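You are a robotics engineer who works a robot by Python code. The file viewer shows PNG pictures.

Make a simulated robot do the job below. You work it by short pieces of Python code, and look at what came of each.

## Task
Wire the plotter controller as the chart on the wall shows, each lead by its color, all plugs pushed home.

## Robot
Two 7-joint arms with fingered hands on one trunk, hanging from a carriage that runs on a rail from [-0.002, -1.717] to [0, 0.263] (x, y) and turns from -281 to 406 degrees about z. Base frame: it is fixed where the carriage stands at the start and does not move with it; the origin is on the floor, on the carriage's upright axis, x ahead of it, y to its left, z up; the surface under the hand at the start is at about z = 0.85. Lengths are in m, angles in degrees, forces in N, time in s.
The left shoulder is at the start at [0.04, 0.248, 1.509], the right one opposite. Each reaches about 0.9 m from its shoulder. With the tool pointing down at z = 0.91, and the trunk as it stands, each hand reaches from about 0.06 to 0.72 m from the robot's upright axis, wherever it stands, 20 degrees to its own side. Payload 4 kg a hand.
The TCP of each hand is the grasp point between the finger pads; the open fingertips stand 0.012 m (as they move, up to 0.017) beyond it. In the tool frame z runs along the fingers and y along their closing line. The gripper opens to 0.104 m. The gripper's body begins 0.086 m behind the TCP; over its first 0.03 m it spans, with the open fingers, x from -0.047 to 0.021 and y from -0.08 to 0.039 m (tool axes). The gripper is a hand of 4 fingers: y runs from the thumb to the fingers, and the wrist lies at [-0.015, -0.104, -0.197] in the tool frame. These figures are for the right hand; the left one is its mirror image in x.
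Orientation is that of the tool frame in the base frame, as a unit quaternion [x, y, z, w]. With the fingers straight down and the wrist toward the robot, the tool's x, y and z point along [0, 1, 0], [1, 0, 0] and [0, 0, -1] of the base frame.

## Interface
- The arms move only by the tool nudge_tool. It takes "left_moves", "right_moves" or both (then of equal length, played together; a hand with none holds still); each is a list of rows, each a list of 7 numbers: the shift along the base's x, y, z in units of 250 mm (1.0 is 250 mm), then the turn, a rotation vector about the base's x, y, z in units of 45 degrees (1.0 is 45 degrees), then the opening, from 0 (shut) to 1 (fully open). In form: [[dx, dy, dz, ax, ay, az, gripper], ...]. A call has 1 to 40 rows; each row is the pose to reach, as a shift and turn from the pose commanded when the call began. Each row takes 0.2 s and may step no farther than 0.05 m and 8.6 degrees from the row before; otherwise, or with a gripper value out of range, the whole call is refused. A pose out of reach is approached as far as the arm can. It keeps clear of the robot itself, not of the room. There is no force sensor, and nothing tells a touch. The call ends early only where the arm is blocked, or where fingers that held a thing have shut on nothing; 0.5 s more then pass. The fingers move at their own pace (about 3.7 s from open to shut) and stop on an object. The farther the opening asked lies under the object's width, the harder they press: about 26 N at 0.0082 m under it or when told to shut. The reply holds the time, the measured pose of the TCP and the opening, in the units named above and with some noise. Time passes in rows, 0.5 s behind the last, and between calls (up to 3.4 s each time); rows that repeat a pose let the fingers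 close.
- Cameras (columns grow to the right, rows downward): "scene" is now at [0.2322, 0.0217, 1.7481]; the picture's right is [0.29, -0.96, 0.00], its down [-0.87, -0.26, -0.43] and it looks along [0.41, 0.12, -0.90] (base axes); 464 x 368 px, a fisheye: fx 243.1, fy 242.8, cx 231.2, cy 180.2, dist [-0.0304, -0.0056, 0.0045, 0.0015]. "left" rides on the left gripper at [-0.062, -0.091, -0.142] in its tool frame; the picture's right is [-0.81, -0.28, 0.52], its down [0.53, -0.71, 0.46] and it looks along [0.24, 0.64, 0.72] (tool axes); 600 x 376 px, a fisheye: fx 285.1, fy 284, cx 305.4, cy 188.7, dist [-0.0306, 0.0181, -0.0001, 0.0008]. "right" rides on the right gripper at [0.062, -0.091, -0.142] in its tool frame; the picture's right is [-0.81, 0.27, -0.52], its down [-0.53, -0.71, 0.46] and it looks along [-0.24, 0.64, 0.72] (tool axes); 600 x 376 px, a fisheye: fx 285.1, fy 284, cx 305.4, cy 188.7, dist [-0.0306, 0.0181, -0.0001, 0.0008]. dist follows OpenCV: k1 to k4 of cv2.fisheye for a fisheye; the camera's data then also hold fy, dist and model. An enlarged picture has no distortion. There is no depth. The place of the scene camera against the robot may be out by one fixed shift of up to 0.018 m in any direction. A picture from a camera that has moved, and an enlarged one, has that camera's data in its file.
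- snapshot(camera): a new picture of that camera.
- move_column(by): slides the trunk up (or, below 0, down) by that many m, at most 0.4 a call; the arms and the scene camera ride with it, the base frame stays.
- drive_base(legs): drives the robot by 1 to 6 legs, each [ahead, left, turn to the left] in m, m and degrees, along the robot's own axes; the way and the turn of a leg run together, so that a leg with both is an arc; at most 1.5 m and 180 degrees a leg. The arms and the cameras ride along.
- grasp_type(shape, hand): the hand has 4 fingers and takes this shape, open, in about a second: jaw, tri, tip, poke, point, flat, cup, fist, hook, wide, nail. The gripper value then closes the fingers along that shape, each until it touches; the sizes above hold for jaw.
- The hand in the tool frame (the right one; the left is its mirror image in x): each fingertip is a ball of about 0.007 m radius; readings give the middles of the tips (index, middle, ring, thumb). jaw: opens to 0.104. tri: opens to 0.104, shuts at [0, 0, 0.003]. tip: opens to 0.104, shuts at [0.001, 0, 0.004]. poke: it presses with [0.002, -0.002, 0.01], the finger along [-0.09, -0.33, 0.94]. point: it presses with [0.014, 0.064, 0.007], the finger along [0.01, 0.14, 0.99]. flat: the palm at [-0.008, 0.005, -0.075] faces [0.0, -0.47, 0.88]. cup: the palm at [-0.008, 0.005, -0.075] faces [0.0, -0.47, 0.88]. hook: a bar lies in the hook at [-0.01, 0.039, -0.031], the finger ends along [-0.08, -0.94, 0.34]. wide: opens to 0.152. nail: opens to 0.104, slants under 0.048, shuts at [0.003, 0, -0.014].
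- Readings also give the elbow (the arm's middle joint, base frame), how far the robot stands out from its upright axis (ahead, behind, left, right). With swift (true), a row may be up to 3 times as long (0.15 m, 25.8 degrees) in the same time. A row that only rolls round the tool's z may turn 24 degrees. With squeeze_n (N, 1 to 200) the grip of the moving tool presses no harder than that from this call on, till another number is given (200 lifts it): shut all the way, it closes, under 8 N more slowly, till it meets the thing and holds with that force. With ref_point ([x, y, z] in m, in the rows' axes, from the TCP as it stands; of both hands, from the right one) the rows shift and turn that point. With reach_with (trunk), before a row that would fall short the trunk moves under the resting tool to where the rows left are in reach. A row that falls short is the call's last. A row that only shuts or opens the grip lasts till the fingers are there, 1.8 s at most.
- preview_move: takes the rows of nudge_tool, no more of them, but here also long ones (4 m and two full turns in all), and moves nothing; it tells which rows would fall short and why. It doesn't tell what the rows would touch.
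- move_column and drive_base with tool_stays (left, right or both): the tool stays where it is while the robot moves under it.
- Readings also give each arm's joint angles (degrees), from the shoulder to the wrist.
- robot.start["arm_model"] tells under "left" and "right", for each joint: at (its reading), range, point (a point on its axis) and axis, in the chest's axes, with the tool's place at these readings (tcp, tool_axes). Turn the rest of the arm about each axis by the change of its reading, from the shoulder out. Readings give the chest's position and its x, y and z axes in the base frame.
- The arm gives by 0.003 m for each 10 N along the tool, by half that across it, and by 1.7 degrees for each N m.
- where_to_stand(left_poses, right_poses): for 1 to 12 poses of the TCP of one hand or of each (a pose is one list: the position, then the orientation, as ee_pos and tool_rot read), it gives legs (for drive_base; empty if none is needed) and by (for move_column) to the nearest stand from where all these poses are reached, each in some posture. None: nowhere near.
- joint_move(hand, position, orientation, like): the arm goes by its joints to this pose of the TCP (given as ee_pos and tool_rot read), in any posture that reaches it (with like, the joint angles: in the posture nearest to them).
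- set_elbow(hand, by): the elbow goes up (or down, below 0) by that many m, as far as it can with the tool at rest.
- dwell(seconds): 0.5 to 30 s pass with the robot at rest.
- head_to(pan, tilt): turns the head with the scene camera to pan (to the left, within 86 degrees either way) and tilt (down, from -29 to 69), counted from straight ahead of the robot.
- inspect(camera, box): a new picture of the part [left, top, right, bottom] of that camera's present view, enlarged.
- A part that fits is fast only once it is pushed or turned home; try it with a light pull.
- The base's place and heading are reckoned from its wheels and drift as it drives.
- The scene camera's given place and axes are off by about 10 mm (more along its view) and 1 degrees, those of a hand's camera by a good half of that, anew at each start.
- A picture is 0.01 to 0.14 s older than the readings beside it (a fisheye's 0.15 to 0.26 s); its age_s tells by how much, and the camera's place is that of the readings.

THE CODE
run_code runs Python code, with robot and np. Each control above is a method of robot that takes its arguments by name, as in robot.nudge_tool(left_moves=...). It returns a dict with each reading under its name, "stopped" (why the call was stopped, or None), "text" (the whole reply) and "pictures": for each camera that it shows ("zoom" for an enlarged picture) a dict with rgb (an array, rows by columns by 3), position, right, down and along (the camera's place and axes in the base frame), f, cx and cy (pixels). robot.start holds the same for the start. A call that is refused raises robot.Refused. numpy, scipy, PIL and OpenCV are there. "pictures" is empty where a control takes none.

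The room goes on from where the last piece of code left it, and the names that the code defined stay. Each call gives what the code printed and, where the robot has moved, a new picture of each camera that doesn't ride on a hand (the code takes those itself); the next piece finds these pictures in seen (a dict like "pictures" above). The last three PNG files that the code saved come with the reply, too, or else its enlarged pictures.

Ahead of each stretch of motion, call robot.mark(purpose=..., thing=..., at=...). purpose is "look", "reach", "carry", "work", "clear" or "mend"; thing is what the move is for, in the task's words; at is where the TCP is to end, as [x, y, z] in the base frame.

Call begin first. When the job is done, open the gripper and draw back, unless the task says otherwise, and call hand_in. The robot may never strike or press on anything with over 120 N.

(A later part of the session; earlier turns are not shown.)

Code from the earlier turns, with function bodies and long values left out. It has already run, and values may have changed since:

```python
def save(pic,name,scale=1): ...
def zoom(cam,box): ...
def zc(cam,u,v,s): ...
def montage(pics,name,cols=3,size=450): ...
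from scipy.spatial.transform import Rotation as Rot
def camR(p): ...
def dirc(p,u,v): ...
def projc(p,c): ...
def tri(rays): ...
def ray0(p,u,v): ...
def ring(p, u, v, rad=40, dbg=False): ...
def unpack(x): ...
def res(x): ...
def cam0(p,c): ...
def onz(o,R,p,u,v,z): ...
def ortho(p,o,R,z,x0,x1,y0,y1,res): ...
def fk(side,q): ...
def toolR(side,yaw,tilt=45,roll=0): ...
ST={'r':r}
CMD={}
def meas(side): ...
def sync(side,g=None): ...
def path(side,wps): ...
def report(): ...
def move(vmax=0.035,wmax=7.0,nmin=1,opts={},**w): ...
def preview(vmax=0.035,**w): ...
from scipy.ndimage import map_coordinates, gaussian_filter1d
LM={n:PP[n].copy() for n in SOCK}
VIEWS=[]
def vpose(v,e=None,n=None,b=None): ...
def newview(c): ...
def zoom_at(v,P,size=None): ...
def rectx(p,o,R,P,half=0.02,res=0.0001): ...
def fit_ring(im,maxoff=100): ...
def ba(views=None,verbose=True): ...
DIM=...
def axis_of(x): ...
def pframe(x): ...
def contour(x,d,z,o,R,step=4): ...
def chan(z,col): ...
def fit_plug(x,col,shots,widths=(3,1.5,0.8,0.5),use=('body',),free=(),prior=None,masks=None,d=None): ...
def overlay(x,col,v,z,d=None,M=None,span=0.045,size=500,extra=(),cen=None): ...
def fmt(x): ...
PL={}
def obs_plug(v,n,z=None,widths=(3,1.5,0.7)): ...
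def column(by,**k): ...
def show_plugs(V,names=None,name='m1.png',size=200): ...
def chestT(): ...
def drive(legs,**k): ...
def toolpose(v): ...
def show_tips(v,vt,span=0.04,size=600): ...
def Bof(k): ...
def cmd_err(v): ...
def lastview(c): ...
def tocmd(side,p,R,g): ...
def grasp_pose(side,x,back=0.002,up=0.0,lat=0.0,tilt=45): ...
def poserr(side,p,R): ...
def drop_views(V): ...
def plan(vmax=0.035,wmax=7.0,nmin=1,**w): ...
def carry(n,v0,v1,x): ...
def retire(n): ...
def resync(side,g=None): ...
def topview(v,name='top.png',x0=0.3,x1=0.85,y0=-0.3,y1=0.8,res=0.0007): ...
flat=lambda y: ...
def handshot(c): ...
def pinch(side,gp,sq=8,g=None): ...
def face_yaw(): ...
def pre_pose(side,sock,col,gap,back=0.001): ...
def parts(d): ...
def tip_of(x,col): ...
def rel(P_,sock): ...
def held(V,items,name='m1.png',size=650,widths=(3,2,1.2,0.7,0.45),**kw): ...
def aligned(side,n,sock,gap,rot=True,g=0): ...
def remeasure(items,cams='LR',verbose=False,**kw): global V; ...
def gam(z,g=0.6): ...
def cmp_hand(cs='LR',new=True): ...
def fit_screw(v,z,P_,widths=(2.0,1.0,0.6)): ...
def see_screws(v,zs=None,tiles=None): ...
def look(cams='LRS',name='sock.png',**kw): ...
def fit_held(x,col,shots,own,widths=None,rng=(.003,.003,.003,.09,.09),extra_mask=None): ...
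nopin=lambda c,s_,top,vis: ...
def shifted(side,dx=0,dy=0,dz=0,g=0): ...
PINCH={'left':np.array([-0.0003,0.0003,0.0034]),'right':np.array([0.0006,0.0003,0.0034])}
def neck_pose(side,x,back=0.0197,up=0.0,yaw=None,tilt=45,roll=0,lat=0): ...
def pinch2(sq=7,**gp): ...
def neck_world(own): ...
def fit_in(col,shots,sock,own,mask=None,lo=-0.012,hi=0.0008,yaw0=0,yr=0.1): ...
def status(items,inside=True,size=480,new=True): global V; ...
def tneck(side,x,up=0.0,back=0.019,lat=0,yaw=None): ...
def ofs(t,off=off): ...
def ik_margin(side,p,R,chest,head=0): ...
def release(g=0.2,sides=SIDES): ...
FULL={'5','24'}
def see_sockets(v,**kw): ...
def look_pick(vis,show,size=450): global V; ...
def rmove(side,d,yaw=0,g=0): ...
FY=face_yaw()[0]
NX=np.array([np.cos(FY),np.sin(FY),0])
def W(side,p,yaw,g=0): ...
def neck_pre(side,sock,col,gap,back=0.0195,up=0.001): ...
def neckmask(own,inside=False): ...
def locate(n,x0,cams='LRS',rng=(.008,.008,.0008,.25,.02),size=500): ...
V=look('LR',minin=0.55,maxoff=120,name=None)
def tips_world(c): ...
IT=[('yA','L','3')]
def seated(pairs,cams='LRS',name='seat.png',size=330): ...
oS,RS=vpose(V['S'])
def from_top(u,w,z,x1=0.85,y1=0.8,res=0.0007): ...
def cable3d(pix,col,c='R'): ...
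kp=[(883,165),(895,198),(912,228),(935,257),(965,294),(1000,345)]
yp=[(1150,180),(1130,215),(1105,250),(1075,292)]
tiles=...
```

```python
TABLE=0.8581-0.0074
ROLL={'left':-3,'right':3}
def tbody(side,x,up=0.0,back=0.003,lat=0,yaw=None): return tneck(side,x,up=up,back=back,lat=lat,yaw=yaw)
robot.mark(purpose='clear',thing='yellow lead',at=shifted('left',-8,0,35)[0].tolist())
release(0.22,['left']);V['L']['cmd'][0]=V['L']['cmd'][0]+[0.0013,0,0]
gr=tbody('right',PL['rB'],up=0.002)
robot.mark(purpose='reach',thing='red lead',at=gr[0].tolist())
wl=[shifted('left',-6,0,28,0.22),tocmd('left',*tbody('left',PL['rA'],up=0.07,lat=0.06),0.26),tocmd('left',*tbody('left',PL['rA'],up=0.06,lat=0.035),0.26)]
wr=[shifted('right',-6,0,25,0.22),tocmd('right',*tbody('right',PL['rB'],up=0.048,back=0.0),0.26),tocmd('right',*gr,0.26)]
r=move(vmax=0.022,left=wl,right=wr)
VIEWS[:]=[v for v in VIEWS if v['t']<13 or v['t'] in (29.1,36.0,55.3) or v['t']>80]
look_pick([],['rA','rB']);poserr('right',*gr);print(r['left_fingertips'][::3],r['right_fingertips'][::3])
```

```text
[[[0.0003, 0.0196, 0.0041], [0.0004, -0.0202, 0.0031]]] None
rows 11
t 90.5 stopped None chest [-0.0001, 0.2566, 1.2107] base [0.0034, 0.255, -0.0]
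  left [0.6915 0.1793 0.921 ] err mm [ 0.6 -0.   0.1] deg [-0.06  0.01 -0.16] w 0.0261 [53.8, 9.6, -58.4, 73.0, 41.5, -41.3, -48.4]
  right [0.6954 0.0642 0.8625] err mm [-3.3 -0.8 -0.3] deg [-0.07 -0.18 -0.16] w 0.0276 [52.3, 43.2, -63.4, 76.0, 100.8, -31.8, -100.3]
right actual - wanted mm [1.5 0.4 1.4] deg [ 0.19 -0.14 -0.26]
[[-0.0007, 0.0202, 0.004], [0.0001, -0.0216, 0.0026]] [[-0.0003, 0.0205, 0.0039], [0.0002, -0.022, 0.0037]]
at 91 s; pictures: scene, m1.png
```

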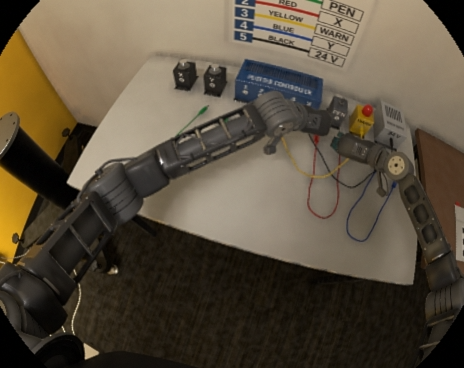

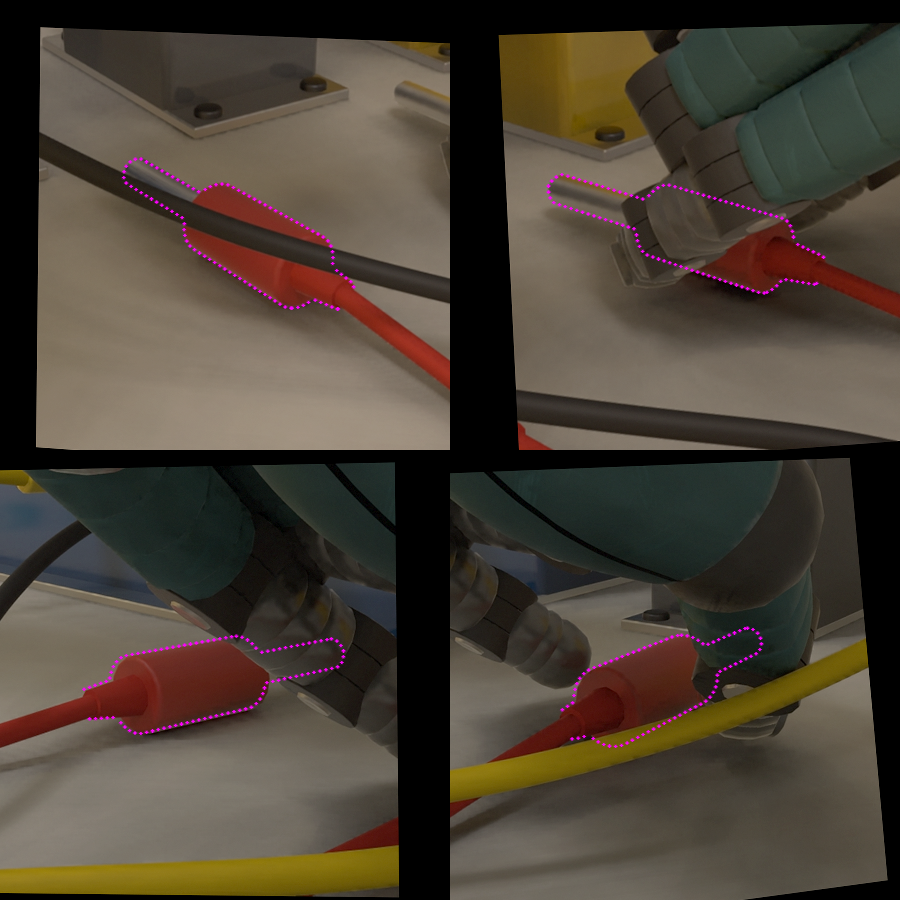

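```python
gr=tbody('right',PL['rB'],up=-0.002,back=0.004)
r=pinch2(sq=7,right=gr);retire('rB')
V=look('LR',minin=0.55,maxoff=120,name=None);ba(verbose=False);poserr('right',*gr);VG={'R':V['R']};handshot('R')
gl=tbody('left',PL['rA'],up=0.001,back=0.004)
robot.mark(purpose='reach',thing='red lead',at=gl[0].tolist())
r=move(vmax=0.016,right=[rmove('right',(0,-0.003,0.018)),rmove('right',(0.003,-0.025,0.032)),rmove('right',(0.003,-0.028,0.033))],
       left=[tocmd('left',*tbody('left',PL['rA'],up=0.055,lat=0.02,back=-0.003),0.26),tocmd('left',*tbody('left',PL['rA'],up=0.036,back=-0.005),0.25),tocmd('left',*gl,0.25)])
V=look('LR',minin=0.55,maxoff=120,name=None);ba(verbose=False);PL['rB']=carry('rB',VG['R'],V['R'],PL['rB'])
show_plugs(V,['rA','rB'],size=500);poserr('left',*gl);print(r['left_fingertips'][::3],r['right_fingertips'][::3]);cmp_hand('R')
```

```text
t 92.1 stopped None chest [0.0002, 0.2563, 1.2107] base [0.0034, 0.255, -0.0]
  left [0.6918 0.1789 0.9213] err mm [ 0.9 -0.4  0.4] deg [-0.06  0.01 -0.16] w 0.0261 [53.8, 9.6, -58.4, 73.0, 41.5, -41.2, -48.4]
  right [0.6939 0.0648 0.8594] err mm [-2.1  0.1  2. ] deg [ 0.09 -0.07 -0.06] w 0.0194 [52.0, 43.2, -63.3, 75.9, 101.1, -32.3, -101.1]
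[[0.0012, 0.0122, 0.0029], [-0.0091, -0.0046, -0.0534], [-0.0251, -0.007, -0.0612], [-0.0017, -0.0148, 0.0022]]
right actual - wanted mm [ 0.3 -0.8  1.6] deg [-0.01  0.16  0.2 ]
rows 6
t 93.9 stopped None chest [-0.0, 0.2565, 1.211] base [0.0034, 0.255, -0.0]
  left [0.6925 0.1452 0.8624] err mm [-0.  -0.5  0.8] deg [-0.13  0.06 -0.01] w 0.0259 [51.7, 2.8, -60.7, 61.6, 38.9, -33.5, -50.0]
  right [0.6977 0.0351 0.8902] err mm [-1.3 -1.6 -0.2] deg [ 0.09  0.18 -0.05] w 0.0122 [54.1, 46.6, -62.4, 77.0, 104.2, -35.6, -102.0]
left actual - wanted mm [-0.3 -0.2  0.3] deg [-0.13 -0.02  0.13]
[[-0.0007, 0.0202, 0.004], [0.0005, -0.0214, 0.0036]] [[0.0006, 0.0134, 0.0047], [0.0001, -0.0137, 0.0025]]
at 94 s; pictures: scene, m1.png, m2.png
```

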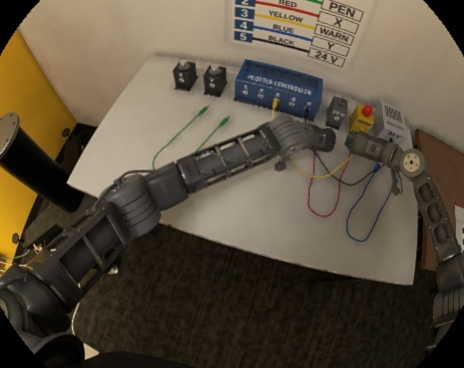

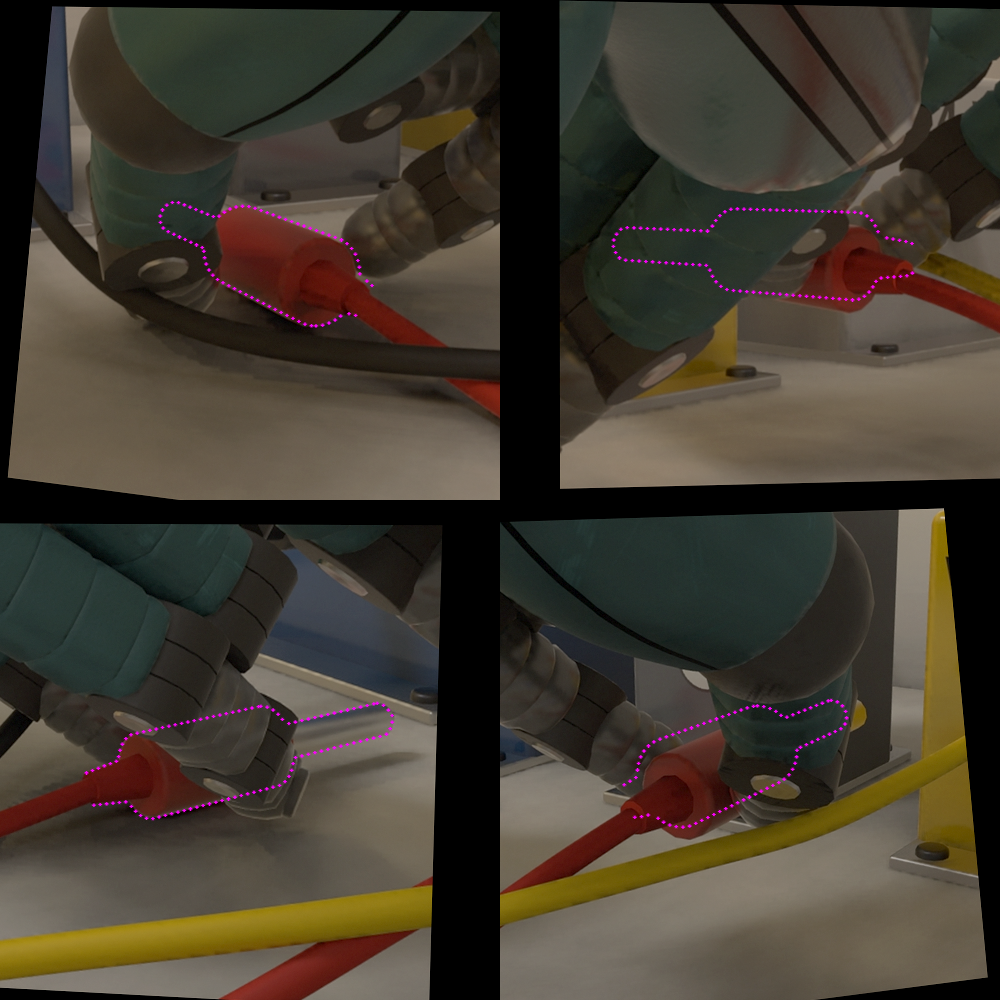

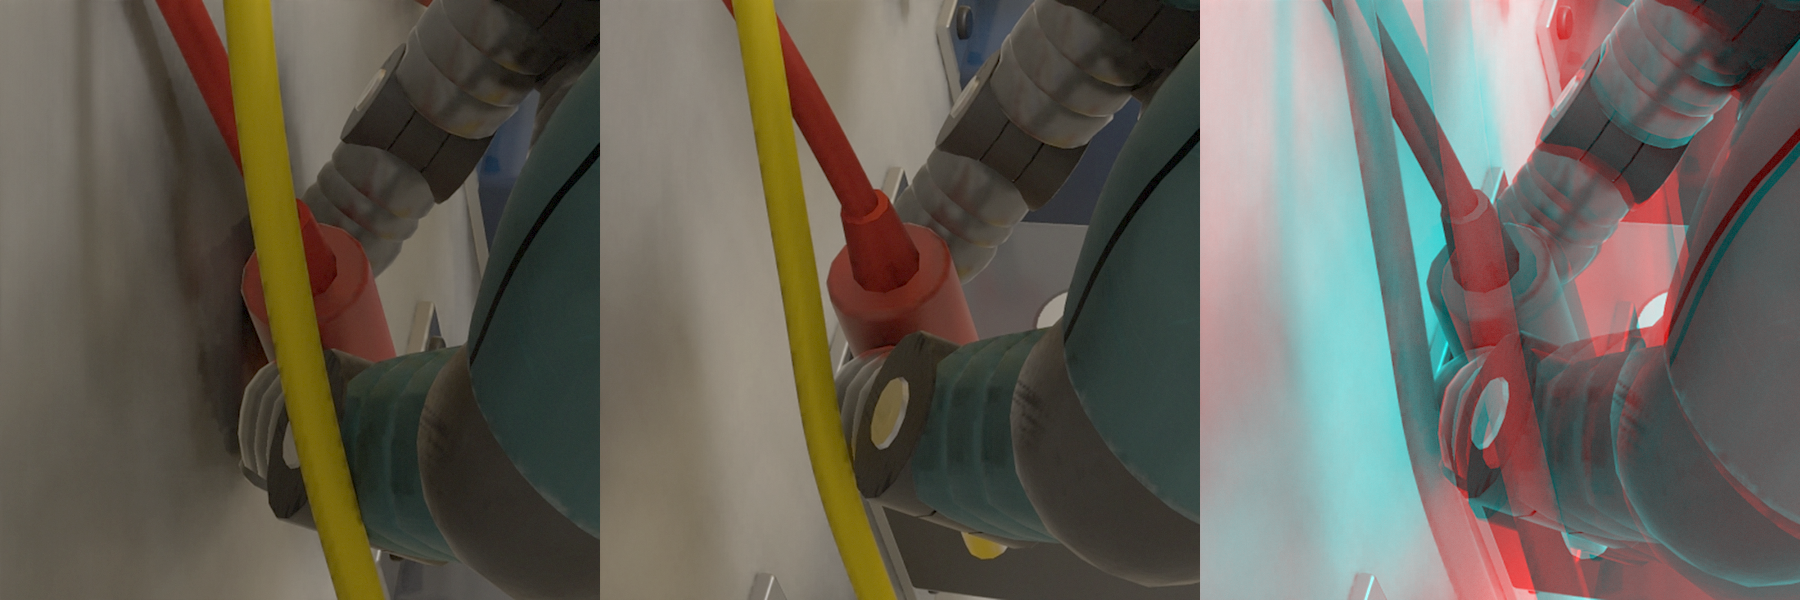

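```python
gl=tbody('left',PL['rA'],up=-0.002,back=0.004)
r=pinch2(sq=7,left=gl);retire('rA')
V=look('LR',minin=0.55,maxoff=120,name=None);ba(verbose=False);poserr('left',*gl);handshot('L');V_=V
robot.mark(purpose='carry',thing='red lead',at=[0.745,0.03,1.14])
r=move(vmax=0.022,left=[rmove('left',(0,0,0.035)),W('left',(0.712,0.145,0.985),2),W('left',(0.745,0.147,1.07),2),W('left',(0.745,0.15,1.14),2)],
       right=[rmove('right',(0,0,0.012)),W('right',(0.712,0.036,0.985),0),W('right',(0.745,0.034,1.07),-1),W('right',(0.745,0.03,1.14),-1)])
V=look('LRS',minin=0.55,maxoff=120,name=None);ba(verbose=False)
for n,c in (('rA','L'),('rB','R')): PL[n]=carry(n,V_[c],V[c],PL[n])
print(r['left_fingertips'][::3],r['right_fingertips'][::3]);cmp_hand()
save(zoom('scene',[240,20,420,200]),'m1.png',2)
montage([gam(V[c]['full']) for c in 'LR'],'m3.png',2,700)
```

```text
t 95.7 stopped None chest [0.0001, 0.2566, 1.211] base [0.0034, 0.255, -0.0]
  left [0.6933 0.1444 0.8603] err mm [ 0.6 -1.5  1.9] deg [-0.29 -0.13 -0.39] w 0.0161 [51.9, 2.6, -61.0, 60.8, 40.0, -32.7, -51.3]
  right [0.6978 0.0354 0.8901] err mm [-1.2 -1.3 -0.3] deg [ 0.09  0.29 -0.05] w 0.0122 [54.1, 46.6, -62.4, 77.0, 104.2, -35.7, -102.0]
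[[-0.001, 0.0133, 0.0026], [0.0083, -0.0037, -0.0554], [0.025, -0.0057, -0.063], [0.0021, -0.0119, 0.0013]]
left actual - wanted mm [ 1.5 -0.   1.6] deg [ 0.13 -0.28 -0.43]
rows 14
t 98.9 stopped None chest [-0.0002, 0.2565, 1.2101] base [0.0034, 0.255, -0.0]
  left [0.7457 0.1508 1.1387] err mm [1.4 0.8 0.2] deg [-0.11 -0.38  0.22] w 0.0139 [78.3, -1.3, -51.7, 55.5, 56.2, -54.8, -56.6]
  right [0.7435 0.0267 1.1403] err mm [-2.9 -2.9  0.1] deg [-0.01  0.02  0.17] w 0.0122 [80.1, 43.3, -60.9, 71.7, 99.1, -55.2, -83.5]
[[-0.0015, 0.0137, 0.0037], [0.0001, -0.0124, 0.002]] [[0.0006, 0.0134, 0.0047], [0.0001, -0.0137, 0.0025]]
at 99 s; pictures: scene, m2.png, m1.png, m3.png
```

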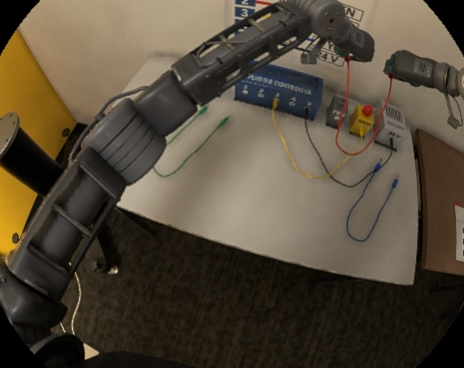

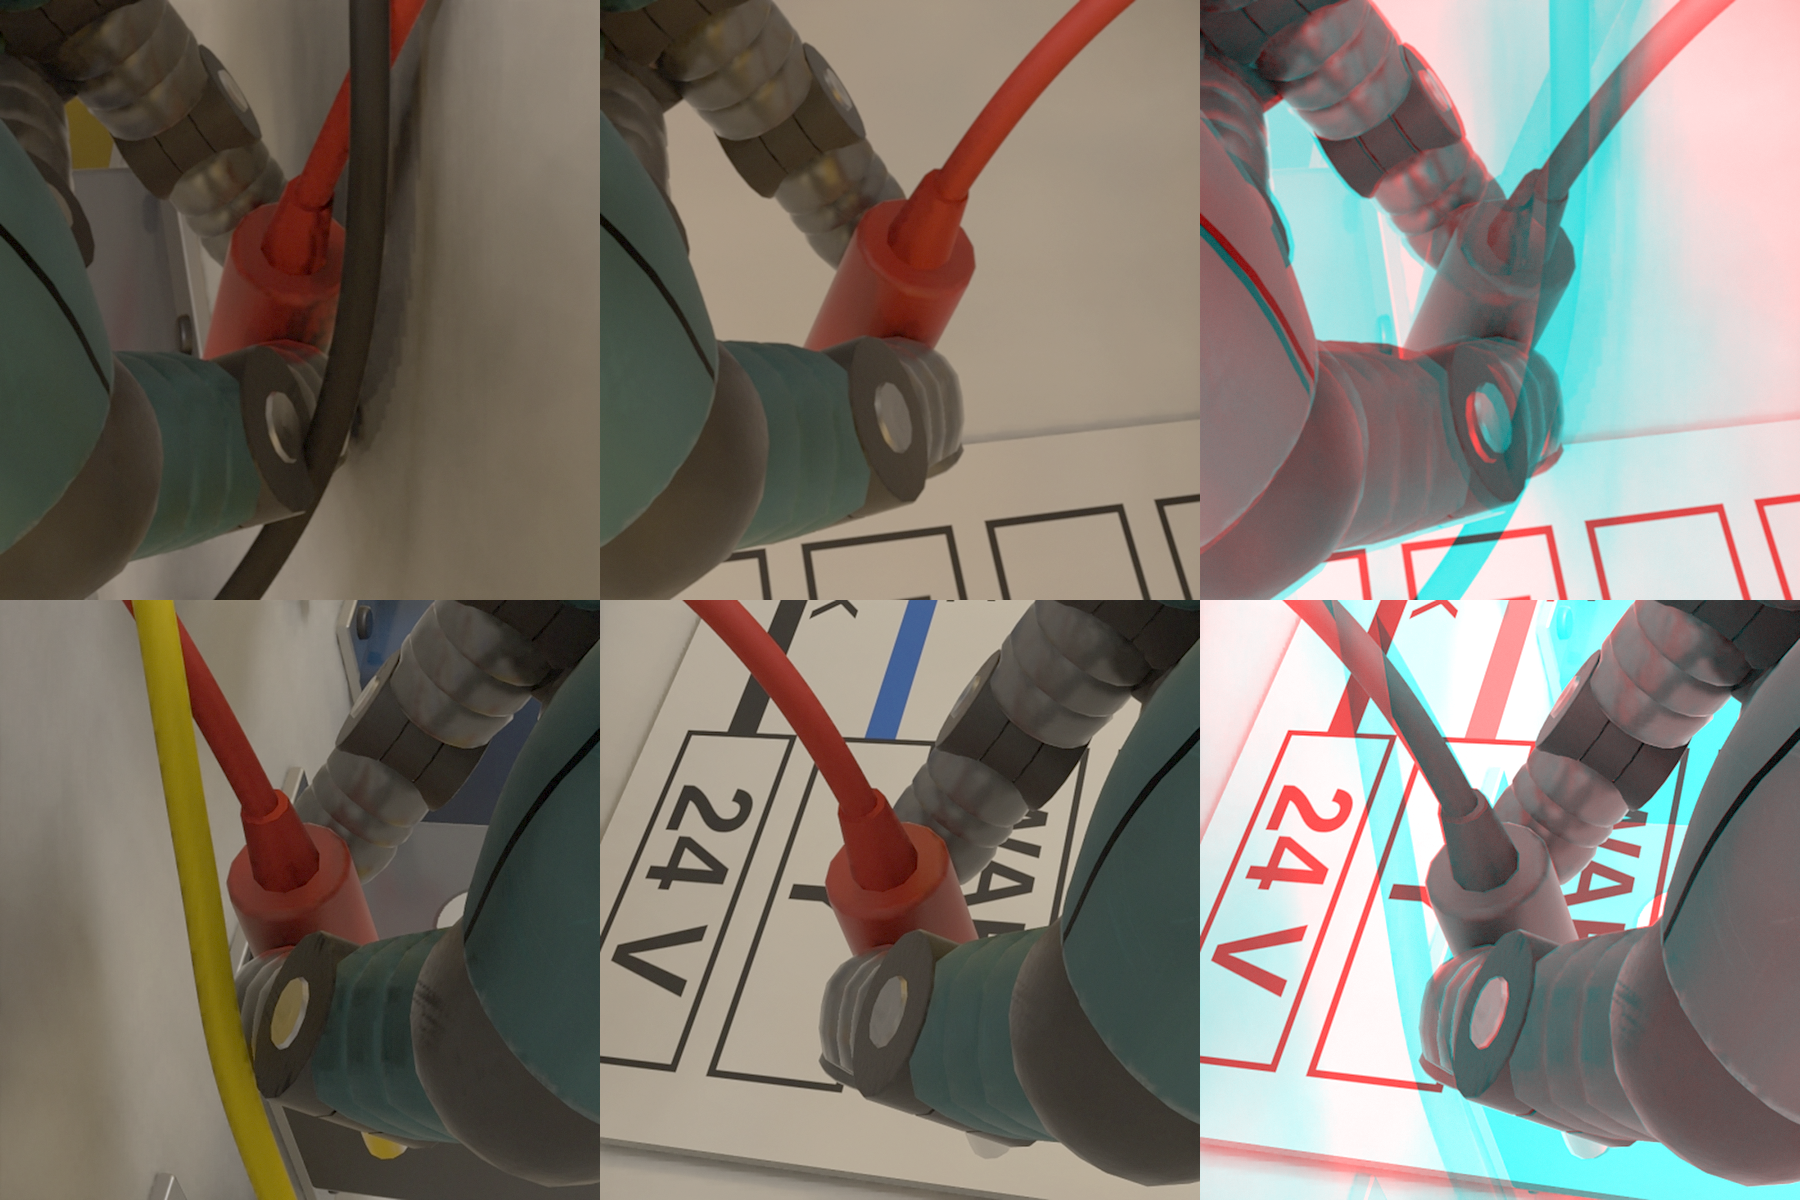

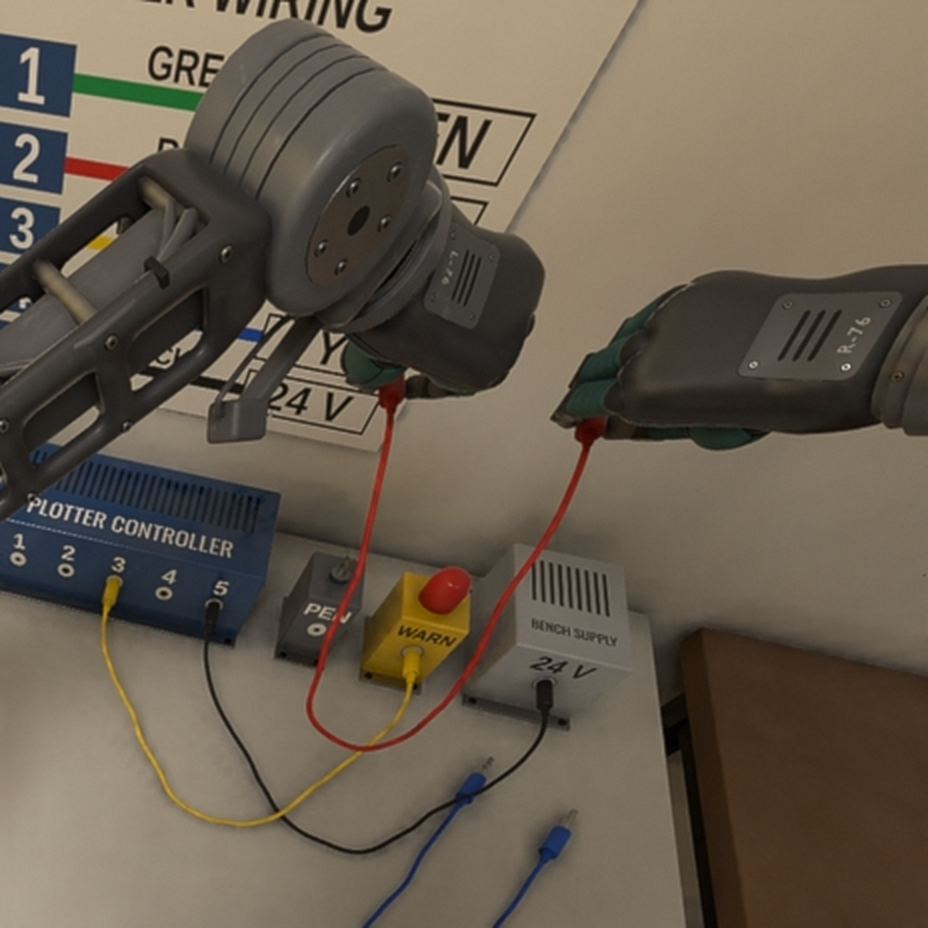

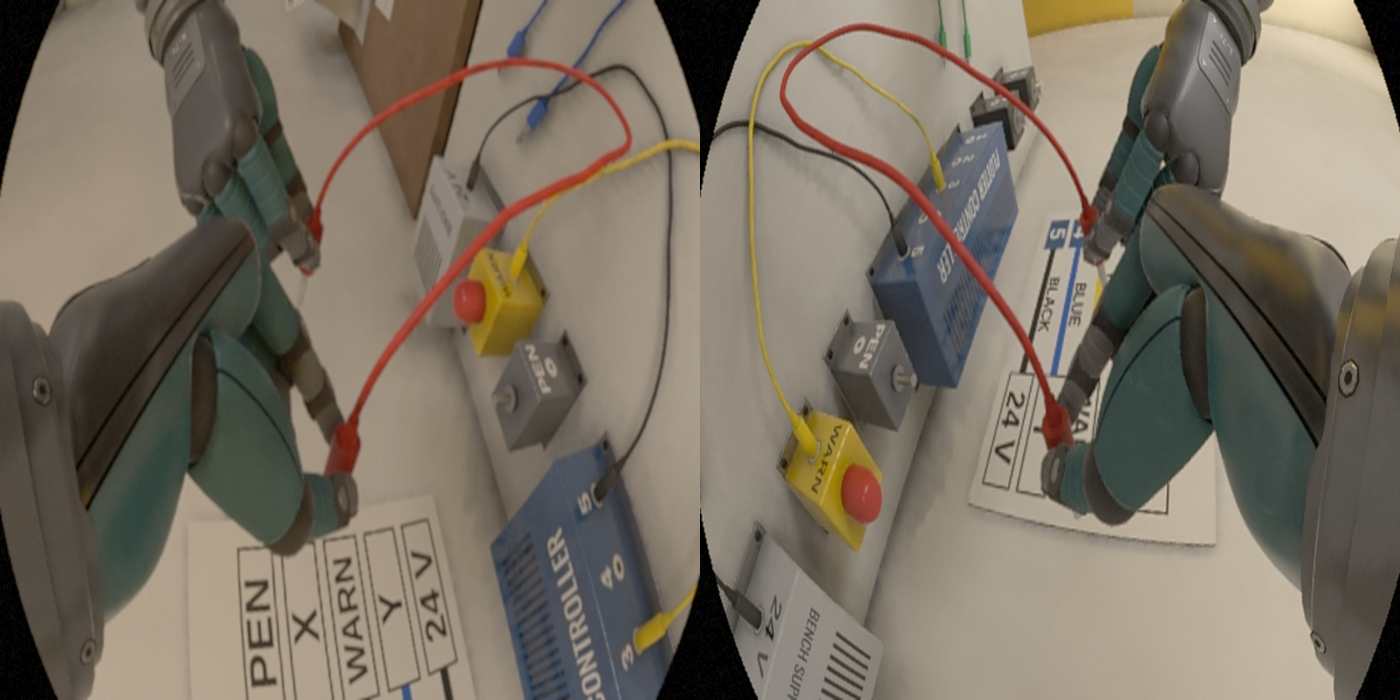

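```python
IT=[('rA','L','X'),('rB','R','2')]
PL['rA'][4]+=np.radians(5);PL['rA'][2]-=0.001
held(V,IT,name='m3.png',size=480,rng=(.004,.004,.004,.1,.12))
tl=aligned('left','rA','X',0.008);tr=aligned('right','rB','2',0.008)
for s_,t in (('left',tl),('right',tr)): print(t[0],np.degrees((t[1]*toolR(s_,0,45,ROLL[s_]).inv()).as_rotvec()))
```

```text
rA tip [  16.29 -457.08  251.18] front [ -12.78 -460.78  247.02] yaw 7.2 pitch 8.1 dz 0.05 5.74
    in tool [1.75 0.   5.57] [ 0.799 -0.071  0.598]
rB tip [  18.76 -319.    250.17] front [ -10.59 -316.09  247.62] yaw -5.7 pitch 4.9 dz 0.05 5.66
    in tool [-1.75 -0.51  7.11] [-0.762 -0.082  0.642]
[0.7211 0.6132 0.8941] [ 0.2354  8.305  -4.6817]
[0.7206 0.3438 0.8943] [-0.1926  4.754   4.6436]
at 99 s; pictures: m3.png
```

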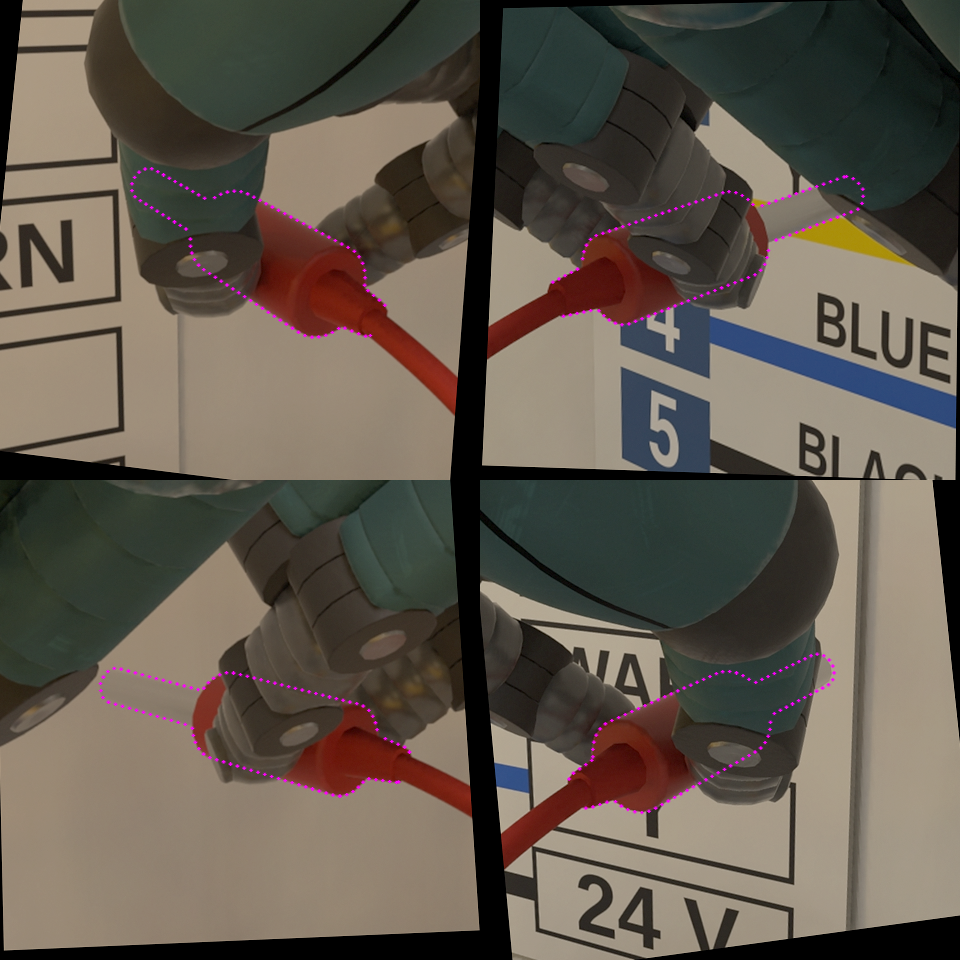

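```python
def WR(side,p,Rc,f):
    t=tocmd(side,np.array(p,float),Rc,0);R0_=CMD[side][1];return (t[0],Rot.from_rotvec((Rc*R0_.inv()).as_rotvec()*f)*R0_,0)
robot.mark(purpose='carry',thing='red lead',at=tr[0].tolist())
wl=[WR('left',(0.68,0.40,1.135),tl[1],0.5),WR('left',(0.615,0.60,1.07),tl[1],1),WR('left',(0.68,0.608,0.955),tl[1],1),tl]
wr=[WR('right',(0.68,0.19,1.135),tr[1],0.5),WR('right',(0.615,0.328,1.07),tr[1],1),WR('right',(0.68,0.338,0.955),tr[1],1),tr]
preview(left=wl,right=wr)
r=move(vmax=0.032,left=wl,right=wr)
print(r['left_fingertips'][::3],r['right_fingertips'][::3])
remeasure(IT,size=520,rng=(.004,.004,.004,.1,.12))
```

```text
every row is in reach
left fingertips at the last pose, as now bent (base frame): [[0.721, 0.599, 0.891], [0.695, 0.622, 0.942], [0.705, 0.624, 0.958], [0.723, 0.625, 0.892]]
right fingertips at the last pose, as now bent (base frame): [[0.719, 0.355, 0.891], [0.69, 0.335, 0.94], [0.698, 0.331, 0.956], [0.721, 0.328, 0.891]]
rows 27
t 105.2 stopped None chest [0.0003, 0.2584, 1.208] base [0.0034, 0.255, -0.0]
  left [0.7208 0.6147 0.8939] err mm [-0.3  1.5 -0.2] deg [-0.   -0.56 -0.01] w 0.0137 [53.0, 34.7, -29.9, 46.4, 92.9, -70.0, -120.1]
  right [0.7179 0.3422 0.8942] err mm [-2.7 -1.6 -0.1] deg [0.04 0.06 0.01] w 0.0111 [67.7, 8.3, -76.8, 54.8, 82.2, -31.6, -71.5]
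[[-0.0001, 0.0144, 0.004], [0.0001, -0.0124, 0.002]] [[0.0011, 0.0114, 0.0033], [0.0001, -0.0137, 0.0025]]
rA tip [-6.86  1.72 -1.6 ] front [-36.43   0.51  -0.86] yaw 2.4 pitch -1.4 dz 0.13 7.31
    in tool [1.88 0.35 6.11] [ 0.78  -0.115  0.615]
rB tip [-7.17 -0.57 -2.56] front [-36.75  -0.53  -1.65] yaw -0.1 pitch -1.8 dz 0.13 5.98
    in tool [-1.51 -0.51  7.41] [-0.743 -0.08   0.665]
at 105 s; pictures: scene, sock.png, m1.png
```

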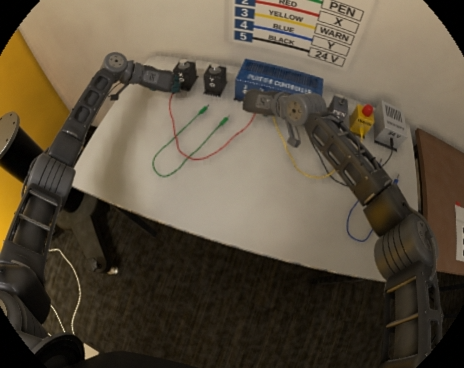

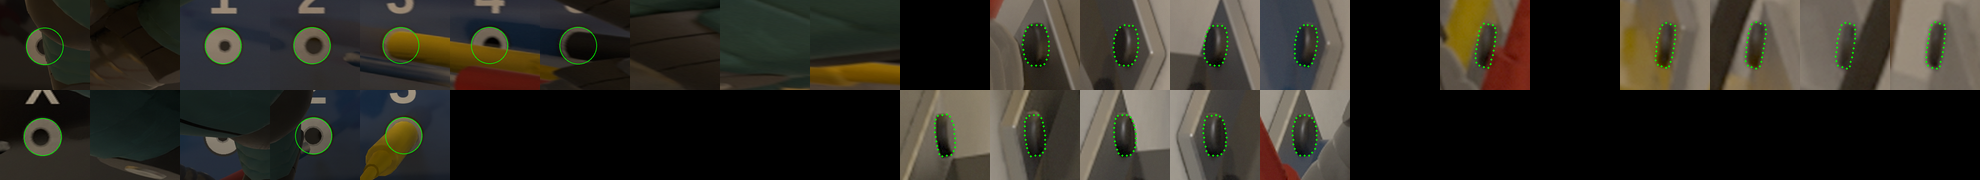

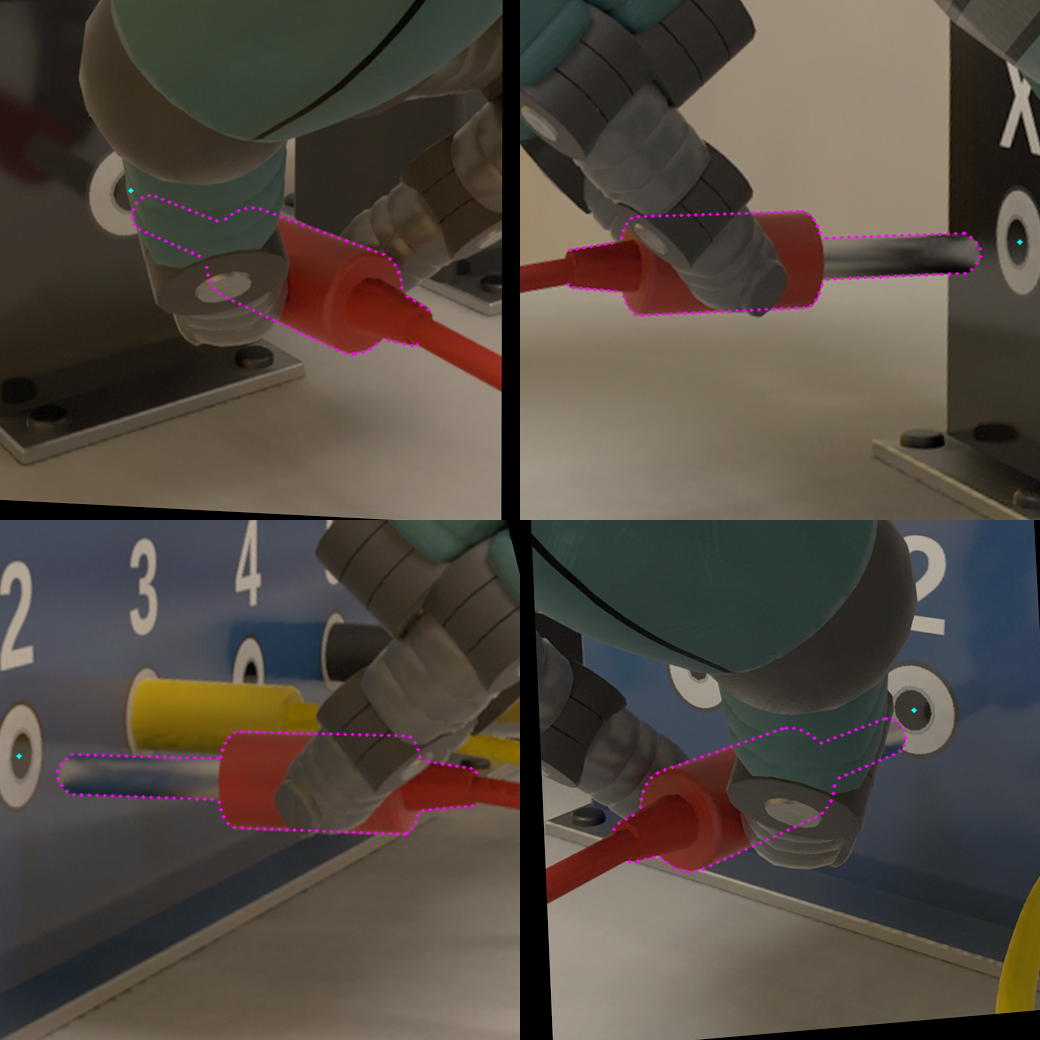

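```python
tl=aligned('left','rA','X',0.0015);tr=aligned('right','rB','2',0.0015)
robot.mark(purpose='work',thing='red lead',at=tr[0].tolist())
r=move(vmax=0.004,nmin=3,left=[tl],right=[tr])
remeasure(IT,size=450)
```

```text
rows 3
t 106.3 stopped None chest [0.0003, 0.2584, 1.208] base [0.0034, 0.255, -0.0]
  left [0.7269 0.6138 0.8928] err mm [ 0.5  0.3 -1.7] deg [ 0.03 -0.07 -0.03] w 0.0137 [55.2, 33.1, -29.7, 41.4, 93.5, -71.8, -125.4]
  right [0.7241 0.3421 0.8953] err mm [-2.  -2.2 -0. ] deg [ 0.1   0.27 -0.11] w 0.011 [67.6, 7.7, -76.5, 53.7, 82.1, -30.6, -73.1]
rA tip [-2.58  0.24 -1.37] front [-32.18   0.25  -1.22] yaw -0.0 pitch -0.3 dz 0.25 7.27
    in tool [1.69 0.12 5.58] [ 0.781 -0.119  0.614]
rB tip [-0.69 -1.13  0.74] front [-30.29  -0.96   0.96] yaw -0.3 pitch -0.4 dz -0.08 6.05
    in tool [-1.68 -0.53  7.13] [-0.74  -0.084  0.667]
at 106 s; pictures: scene, sock.png, m1.png
```

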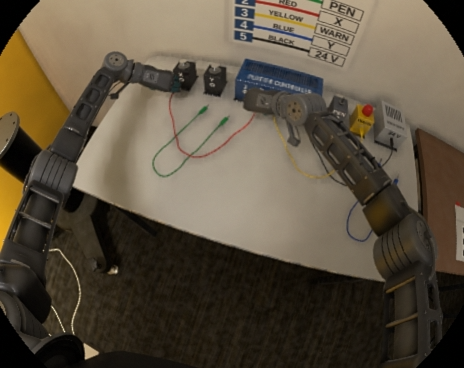

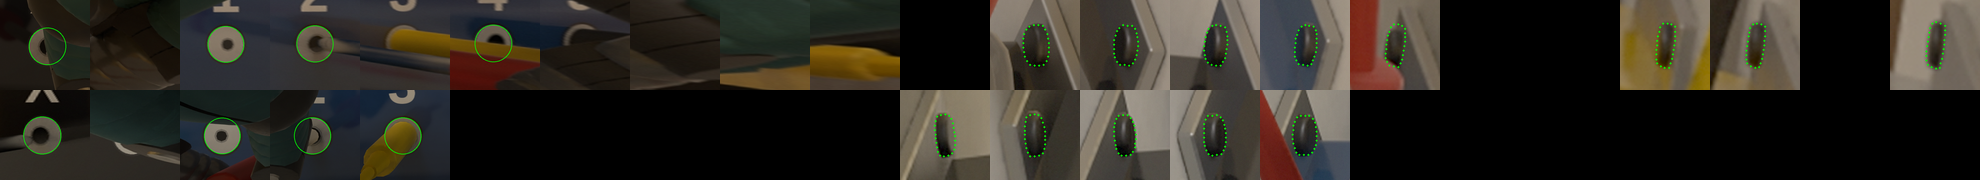

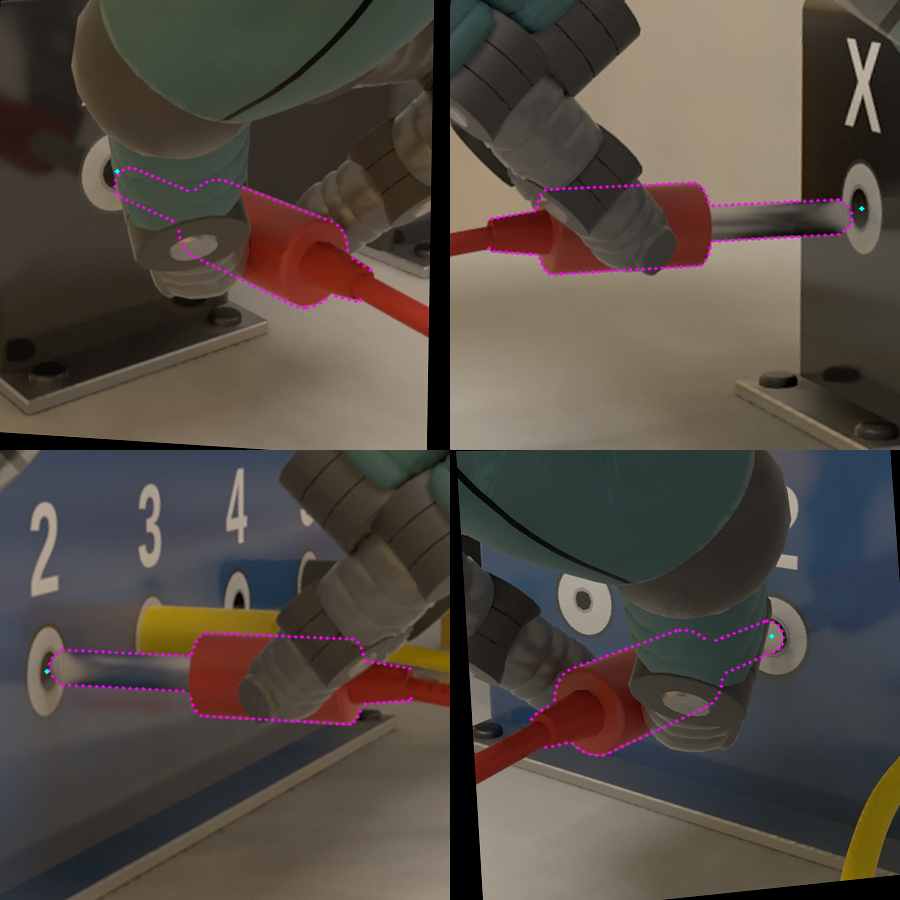

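```python
r=move(vmax=0.002,left=[shifted('left',1.7,-0.3,1.2),shifted('left',8,-0.3,1.5)],right=[shifted('right',0.2,1.0,-0.7),shifted('right',6,1.0,-0.4)])
def bodymask(own):
    def m(c,s_,top,vis):
        if c==own: return np.where(top,s_<3,s_<-3)
        return np.where(top,(s_>8)|(s_<-16),(s_>8)|(s_<-4))
    return m
def statb(items,size=480):
    global V
    print(ST['r']['left_fingertips'][::3],ST['r']['right_fingertips'][::3])
    V_={c:lastview(c) for c in 'LR'};V=look('LR',minin=0.55,maxoff=60,name=None);ba(verbose=False);tiles=[]
    for n,own,sock in items:
        x=carry(n,V_[own],V[own],PL[n]);col=n[0];fr=min(0,(x[:3]-LM[sock])@NX+0.014);cen=LM[sock]+NX*(fr-0.034)/2
        shots=[(V[c],zoom_at(V[c],cen,max(44,0.08*285/np.linalg.norm(cen-V[c]['o'])))) for c in 'LR'];shots=[s_ for s_ in shots if s_[1]]
        x,dz,sc=fit_in(col,shots,sock,own,bodymask(own),lo=fr-0.006,hi=min(0.0008,fr+0.003));PL[n]=x
        print(n,'tip',rel(tip_of(x,col),sock),'front',rel(x[:3]+axis_of(x)*0.014,sock),'yaw %.1f pitch %.1f'%(np.degrees(x[3]-FY),np.degrees(x[4])),round(sc,2),'| centre',rel(x[:3],sock),'fingers',rel(neck_world(own),sock),'| give',np.round(cmd_err(V[own])[0]*1e3,1))
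        tiles+=[overlay(x,col,v,z,span=0.04,size=size,cen=cen,d=dict(DIM[col],pL=1e-4,ch=0)) for v,z in shots]
    montage(tiles,'m1.png',4,size)
for c in 'LR': print(np.round(cmd_err(V[c])[0]*1e3,1))
statb(IT)
```

```text
rows 5
t 107.9 stopped None chest [0.0002, 0.2584, 1.208] base [0.0034, 0.255, -0.0]
  left [0.7351 0.6139 0.8957] err mm [ 0.7  0.7 -0.3] deg [ 0.03 -0.07 -0.03] w 0.0139 [57.9, 31.3, -30.0, 36.7, 93.0, -72.3, -127.2]
  right [0.7292 0.3441 0.8948] err mm [-2.9 -1.2 -0.1] deg [ 0.1   0.38 -0.11] w 0.011 [67.6, 6.3, -75.6, 51.1, 83.4, -30.9, -75.5]
[-1.1  0.7 -1.8]
[-1.  -2.5  0.5]
[[-0.0001, 0.0144, 0.004], [0.0004, -0.0132, 0.0021]] [[0.0011, 0.0114, 0.0033], [0.0001, -0.0137, 0.0025]]
rA tip [ 5.8   0.43 -0.01] front [-23.78  -0.02   0.99] yaw 0.9 pitch -1.9 7.22 | centre [-37.77  -0.23   1.46] fingers [-40.9   -0.59   2.34] | give [-0.7  0.2 -1. ]
rB tip [ 4.72  0.11 -0.08] front [-24.87   0.89   0.35] yaw -1.5 pitch -0.8 6.74 | centre [-38.86   1.27   0.55] fingers [-43.69   0.14   2.63] | give [-1.7 -1.6  0.7]
at 108 s; pictures: scene, m1.png
```

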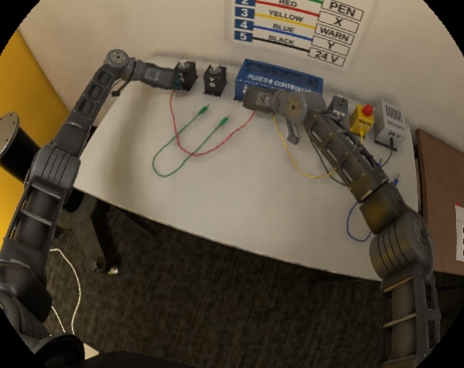

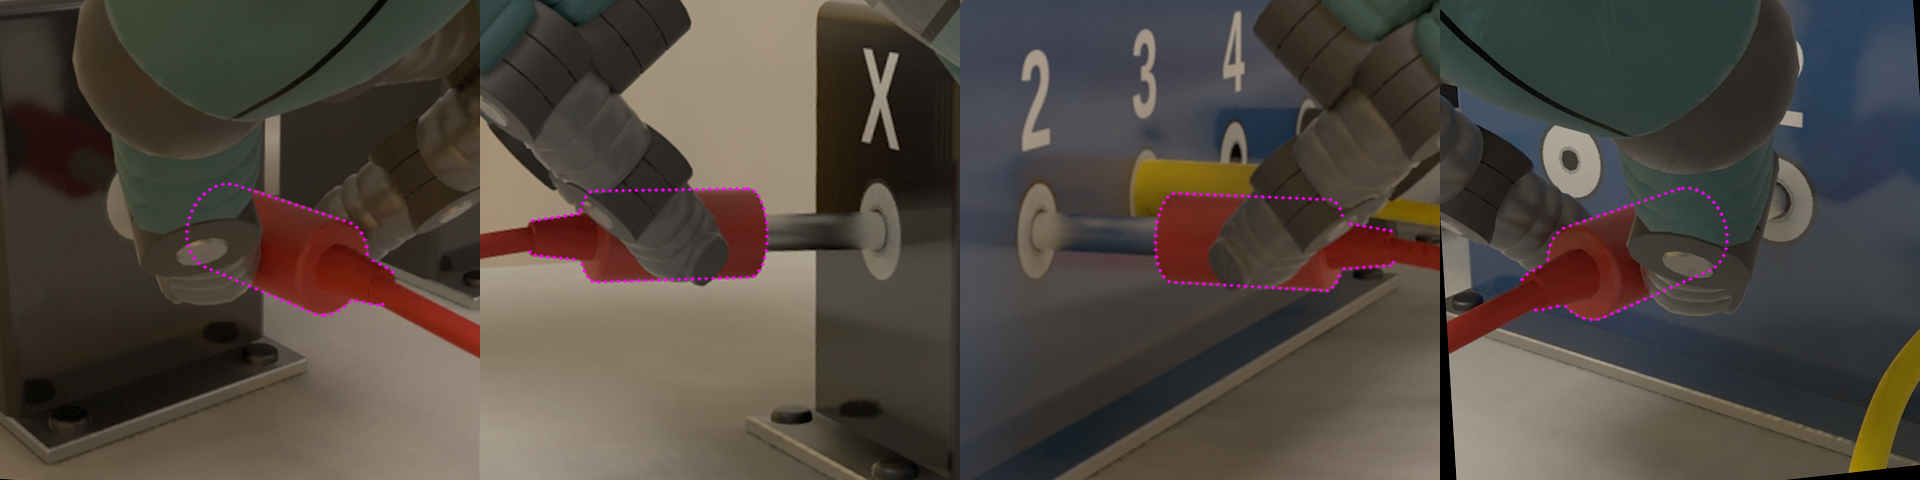

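```python
def turned(side,t,pitch=0,yaw=0):
    D=Rot.from_rotvec(np.radians([0,pitch,yaw]));pc=t[1].apply(PINCH[side]);return (t[0]+pc-D.apply(pc),D*t[1],t[2])
r=move(vmax=0.004,wmax=2,left=[turned('left',shifted('left',3,0.3,-1.1),-2),turned('left',shifted('left',16,0.3,-1.0),-6)],
       right=[shifted('right',3,-0.8,-0.4),shifted('right',17,-0.8,-0.3)])
statb(IT)
```

```text
rows 5
t 109.3 stopped None chest [-0.0017, 0.2571, 1.2079] base [0.0034, 0.255, -0.0]
  left [0.7463 0.6154 0.8941] err mm [-3.8  2.  -0.7] deg [ 0.16 -0.22 -0.19] w 0.0124 [56.7, 30.6, -27.8, 36.3, 94.1, -68.9, -133.5]
  right [0.7436 0.3429 0.893 ] err mm [-5.5 -1.5 -1.6] deg [-0.01  0.48 -0.14] w 0.0116 [67.7, 2.5, -72.6, 43.3, 87.7, -32.3, -83.6]
[[-0.0011, 0.013, 0.0044], [-0.0006, -0.0114, 0.0036]] [[0.0011, 0.0114, 0.0033], [0.0017, -0.0132, 0.003]]
rA tip [12.86  0.33  0.16] front [-16.73   0.51  -0.67] yaw -0.4 pitch 1.6 4.36 | centre [-30.73   0.6   -1.06] fingers [-28.15   0.97   0.39] | give [-4.1  1.8 -0.7]
rB tip [12.52 -0.75  0.27] front [-17.02   0.38  -1.21] yaw -2.2 pitch 2.9 3.83 | centre [-30.99   0.91  -1.91] fingers [-30.39   0.     0.41] | give [-5.1 -1.1 -0.5]
at 109 s; pictures: scene, m1.png
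```

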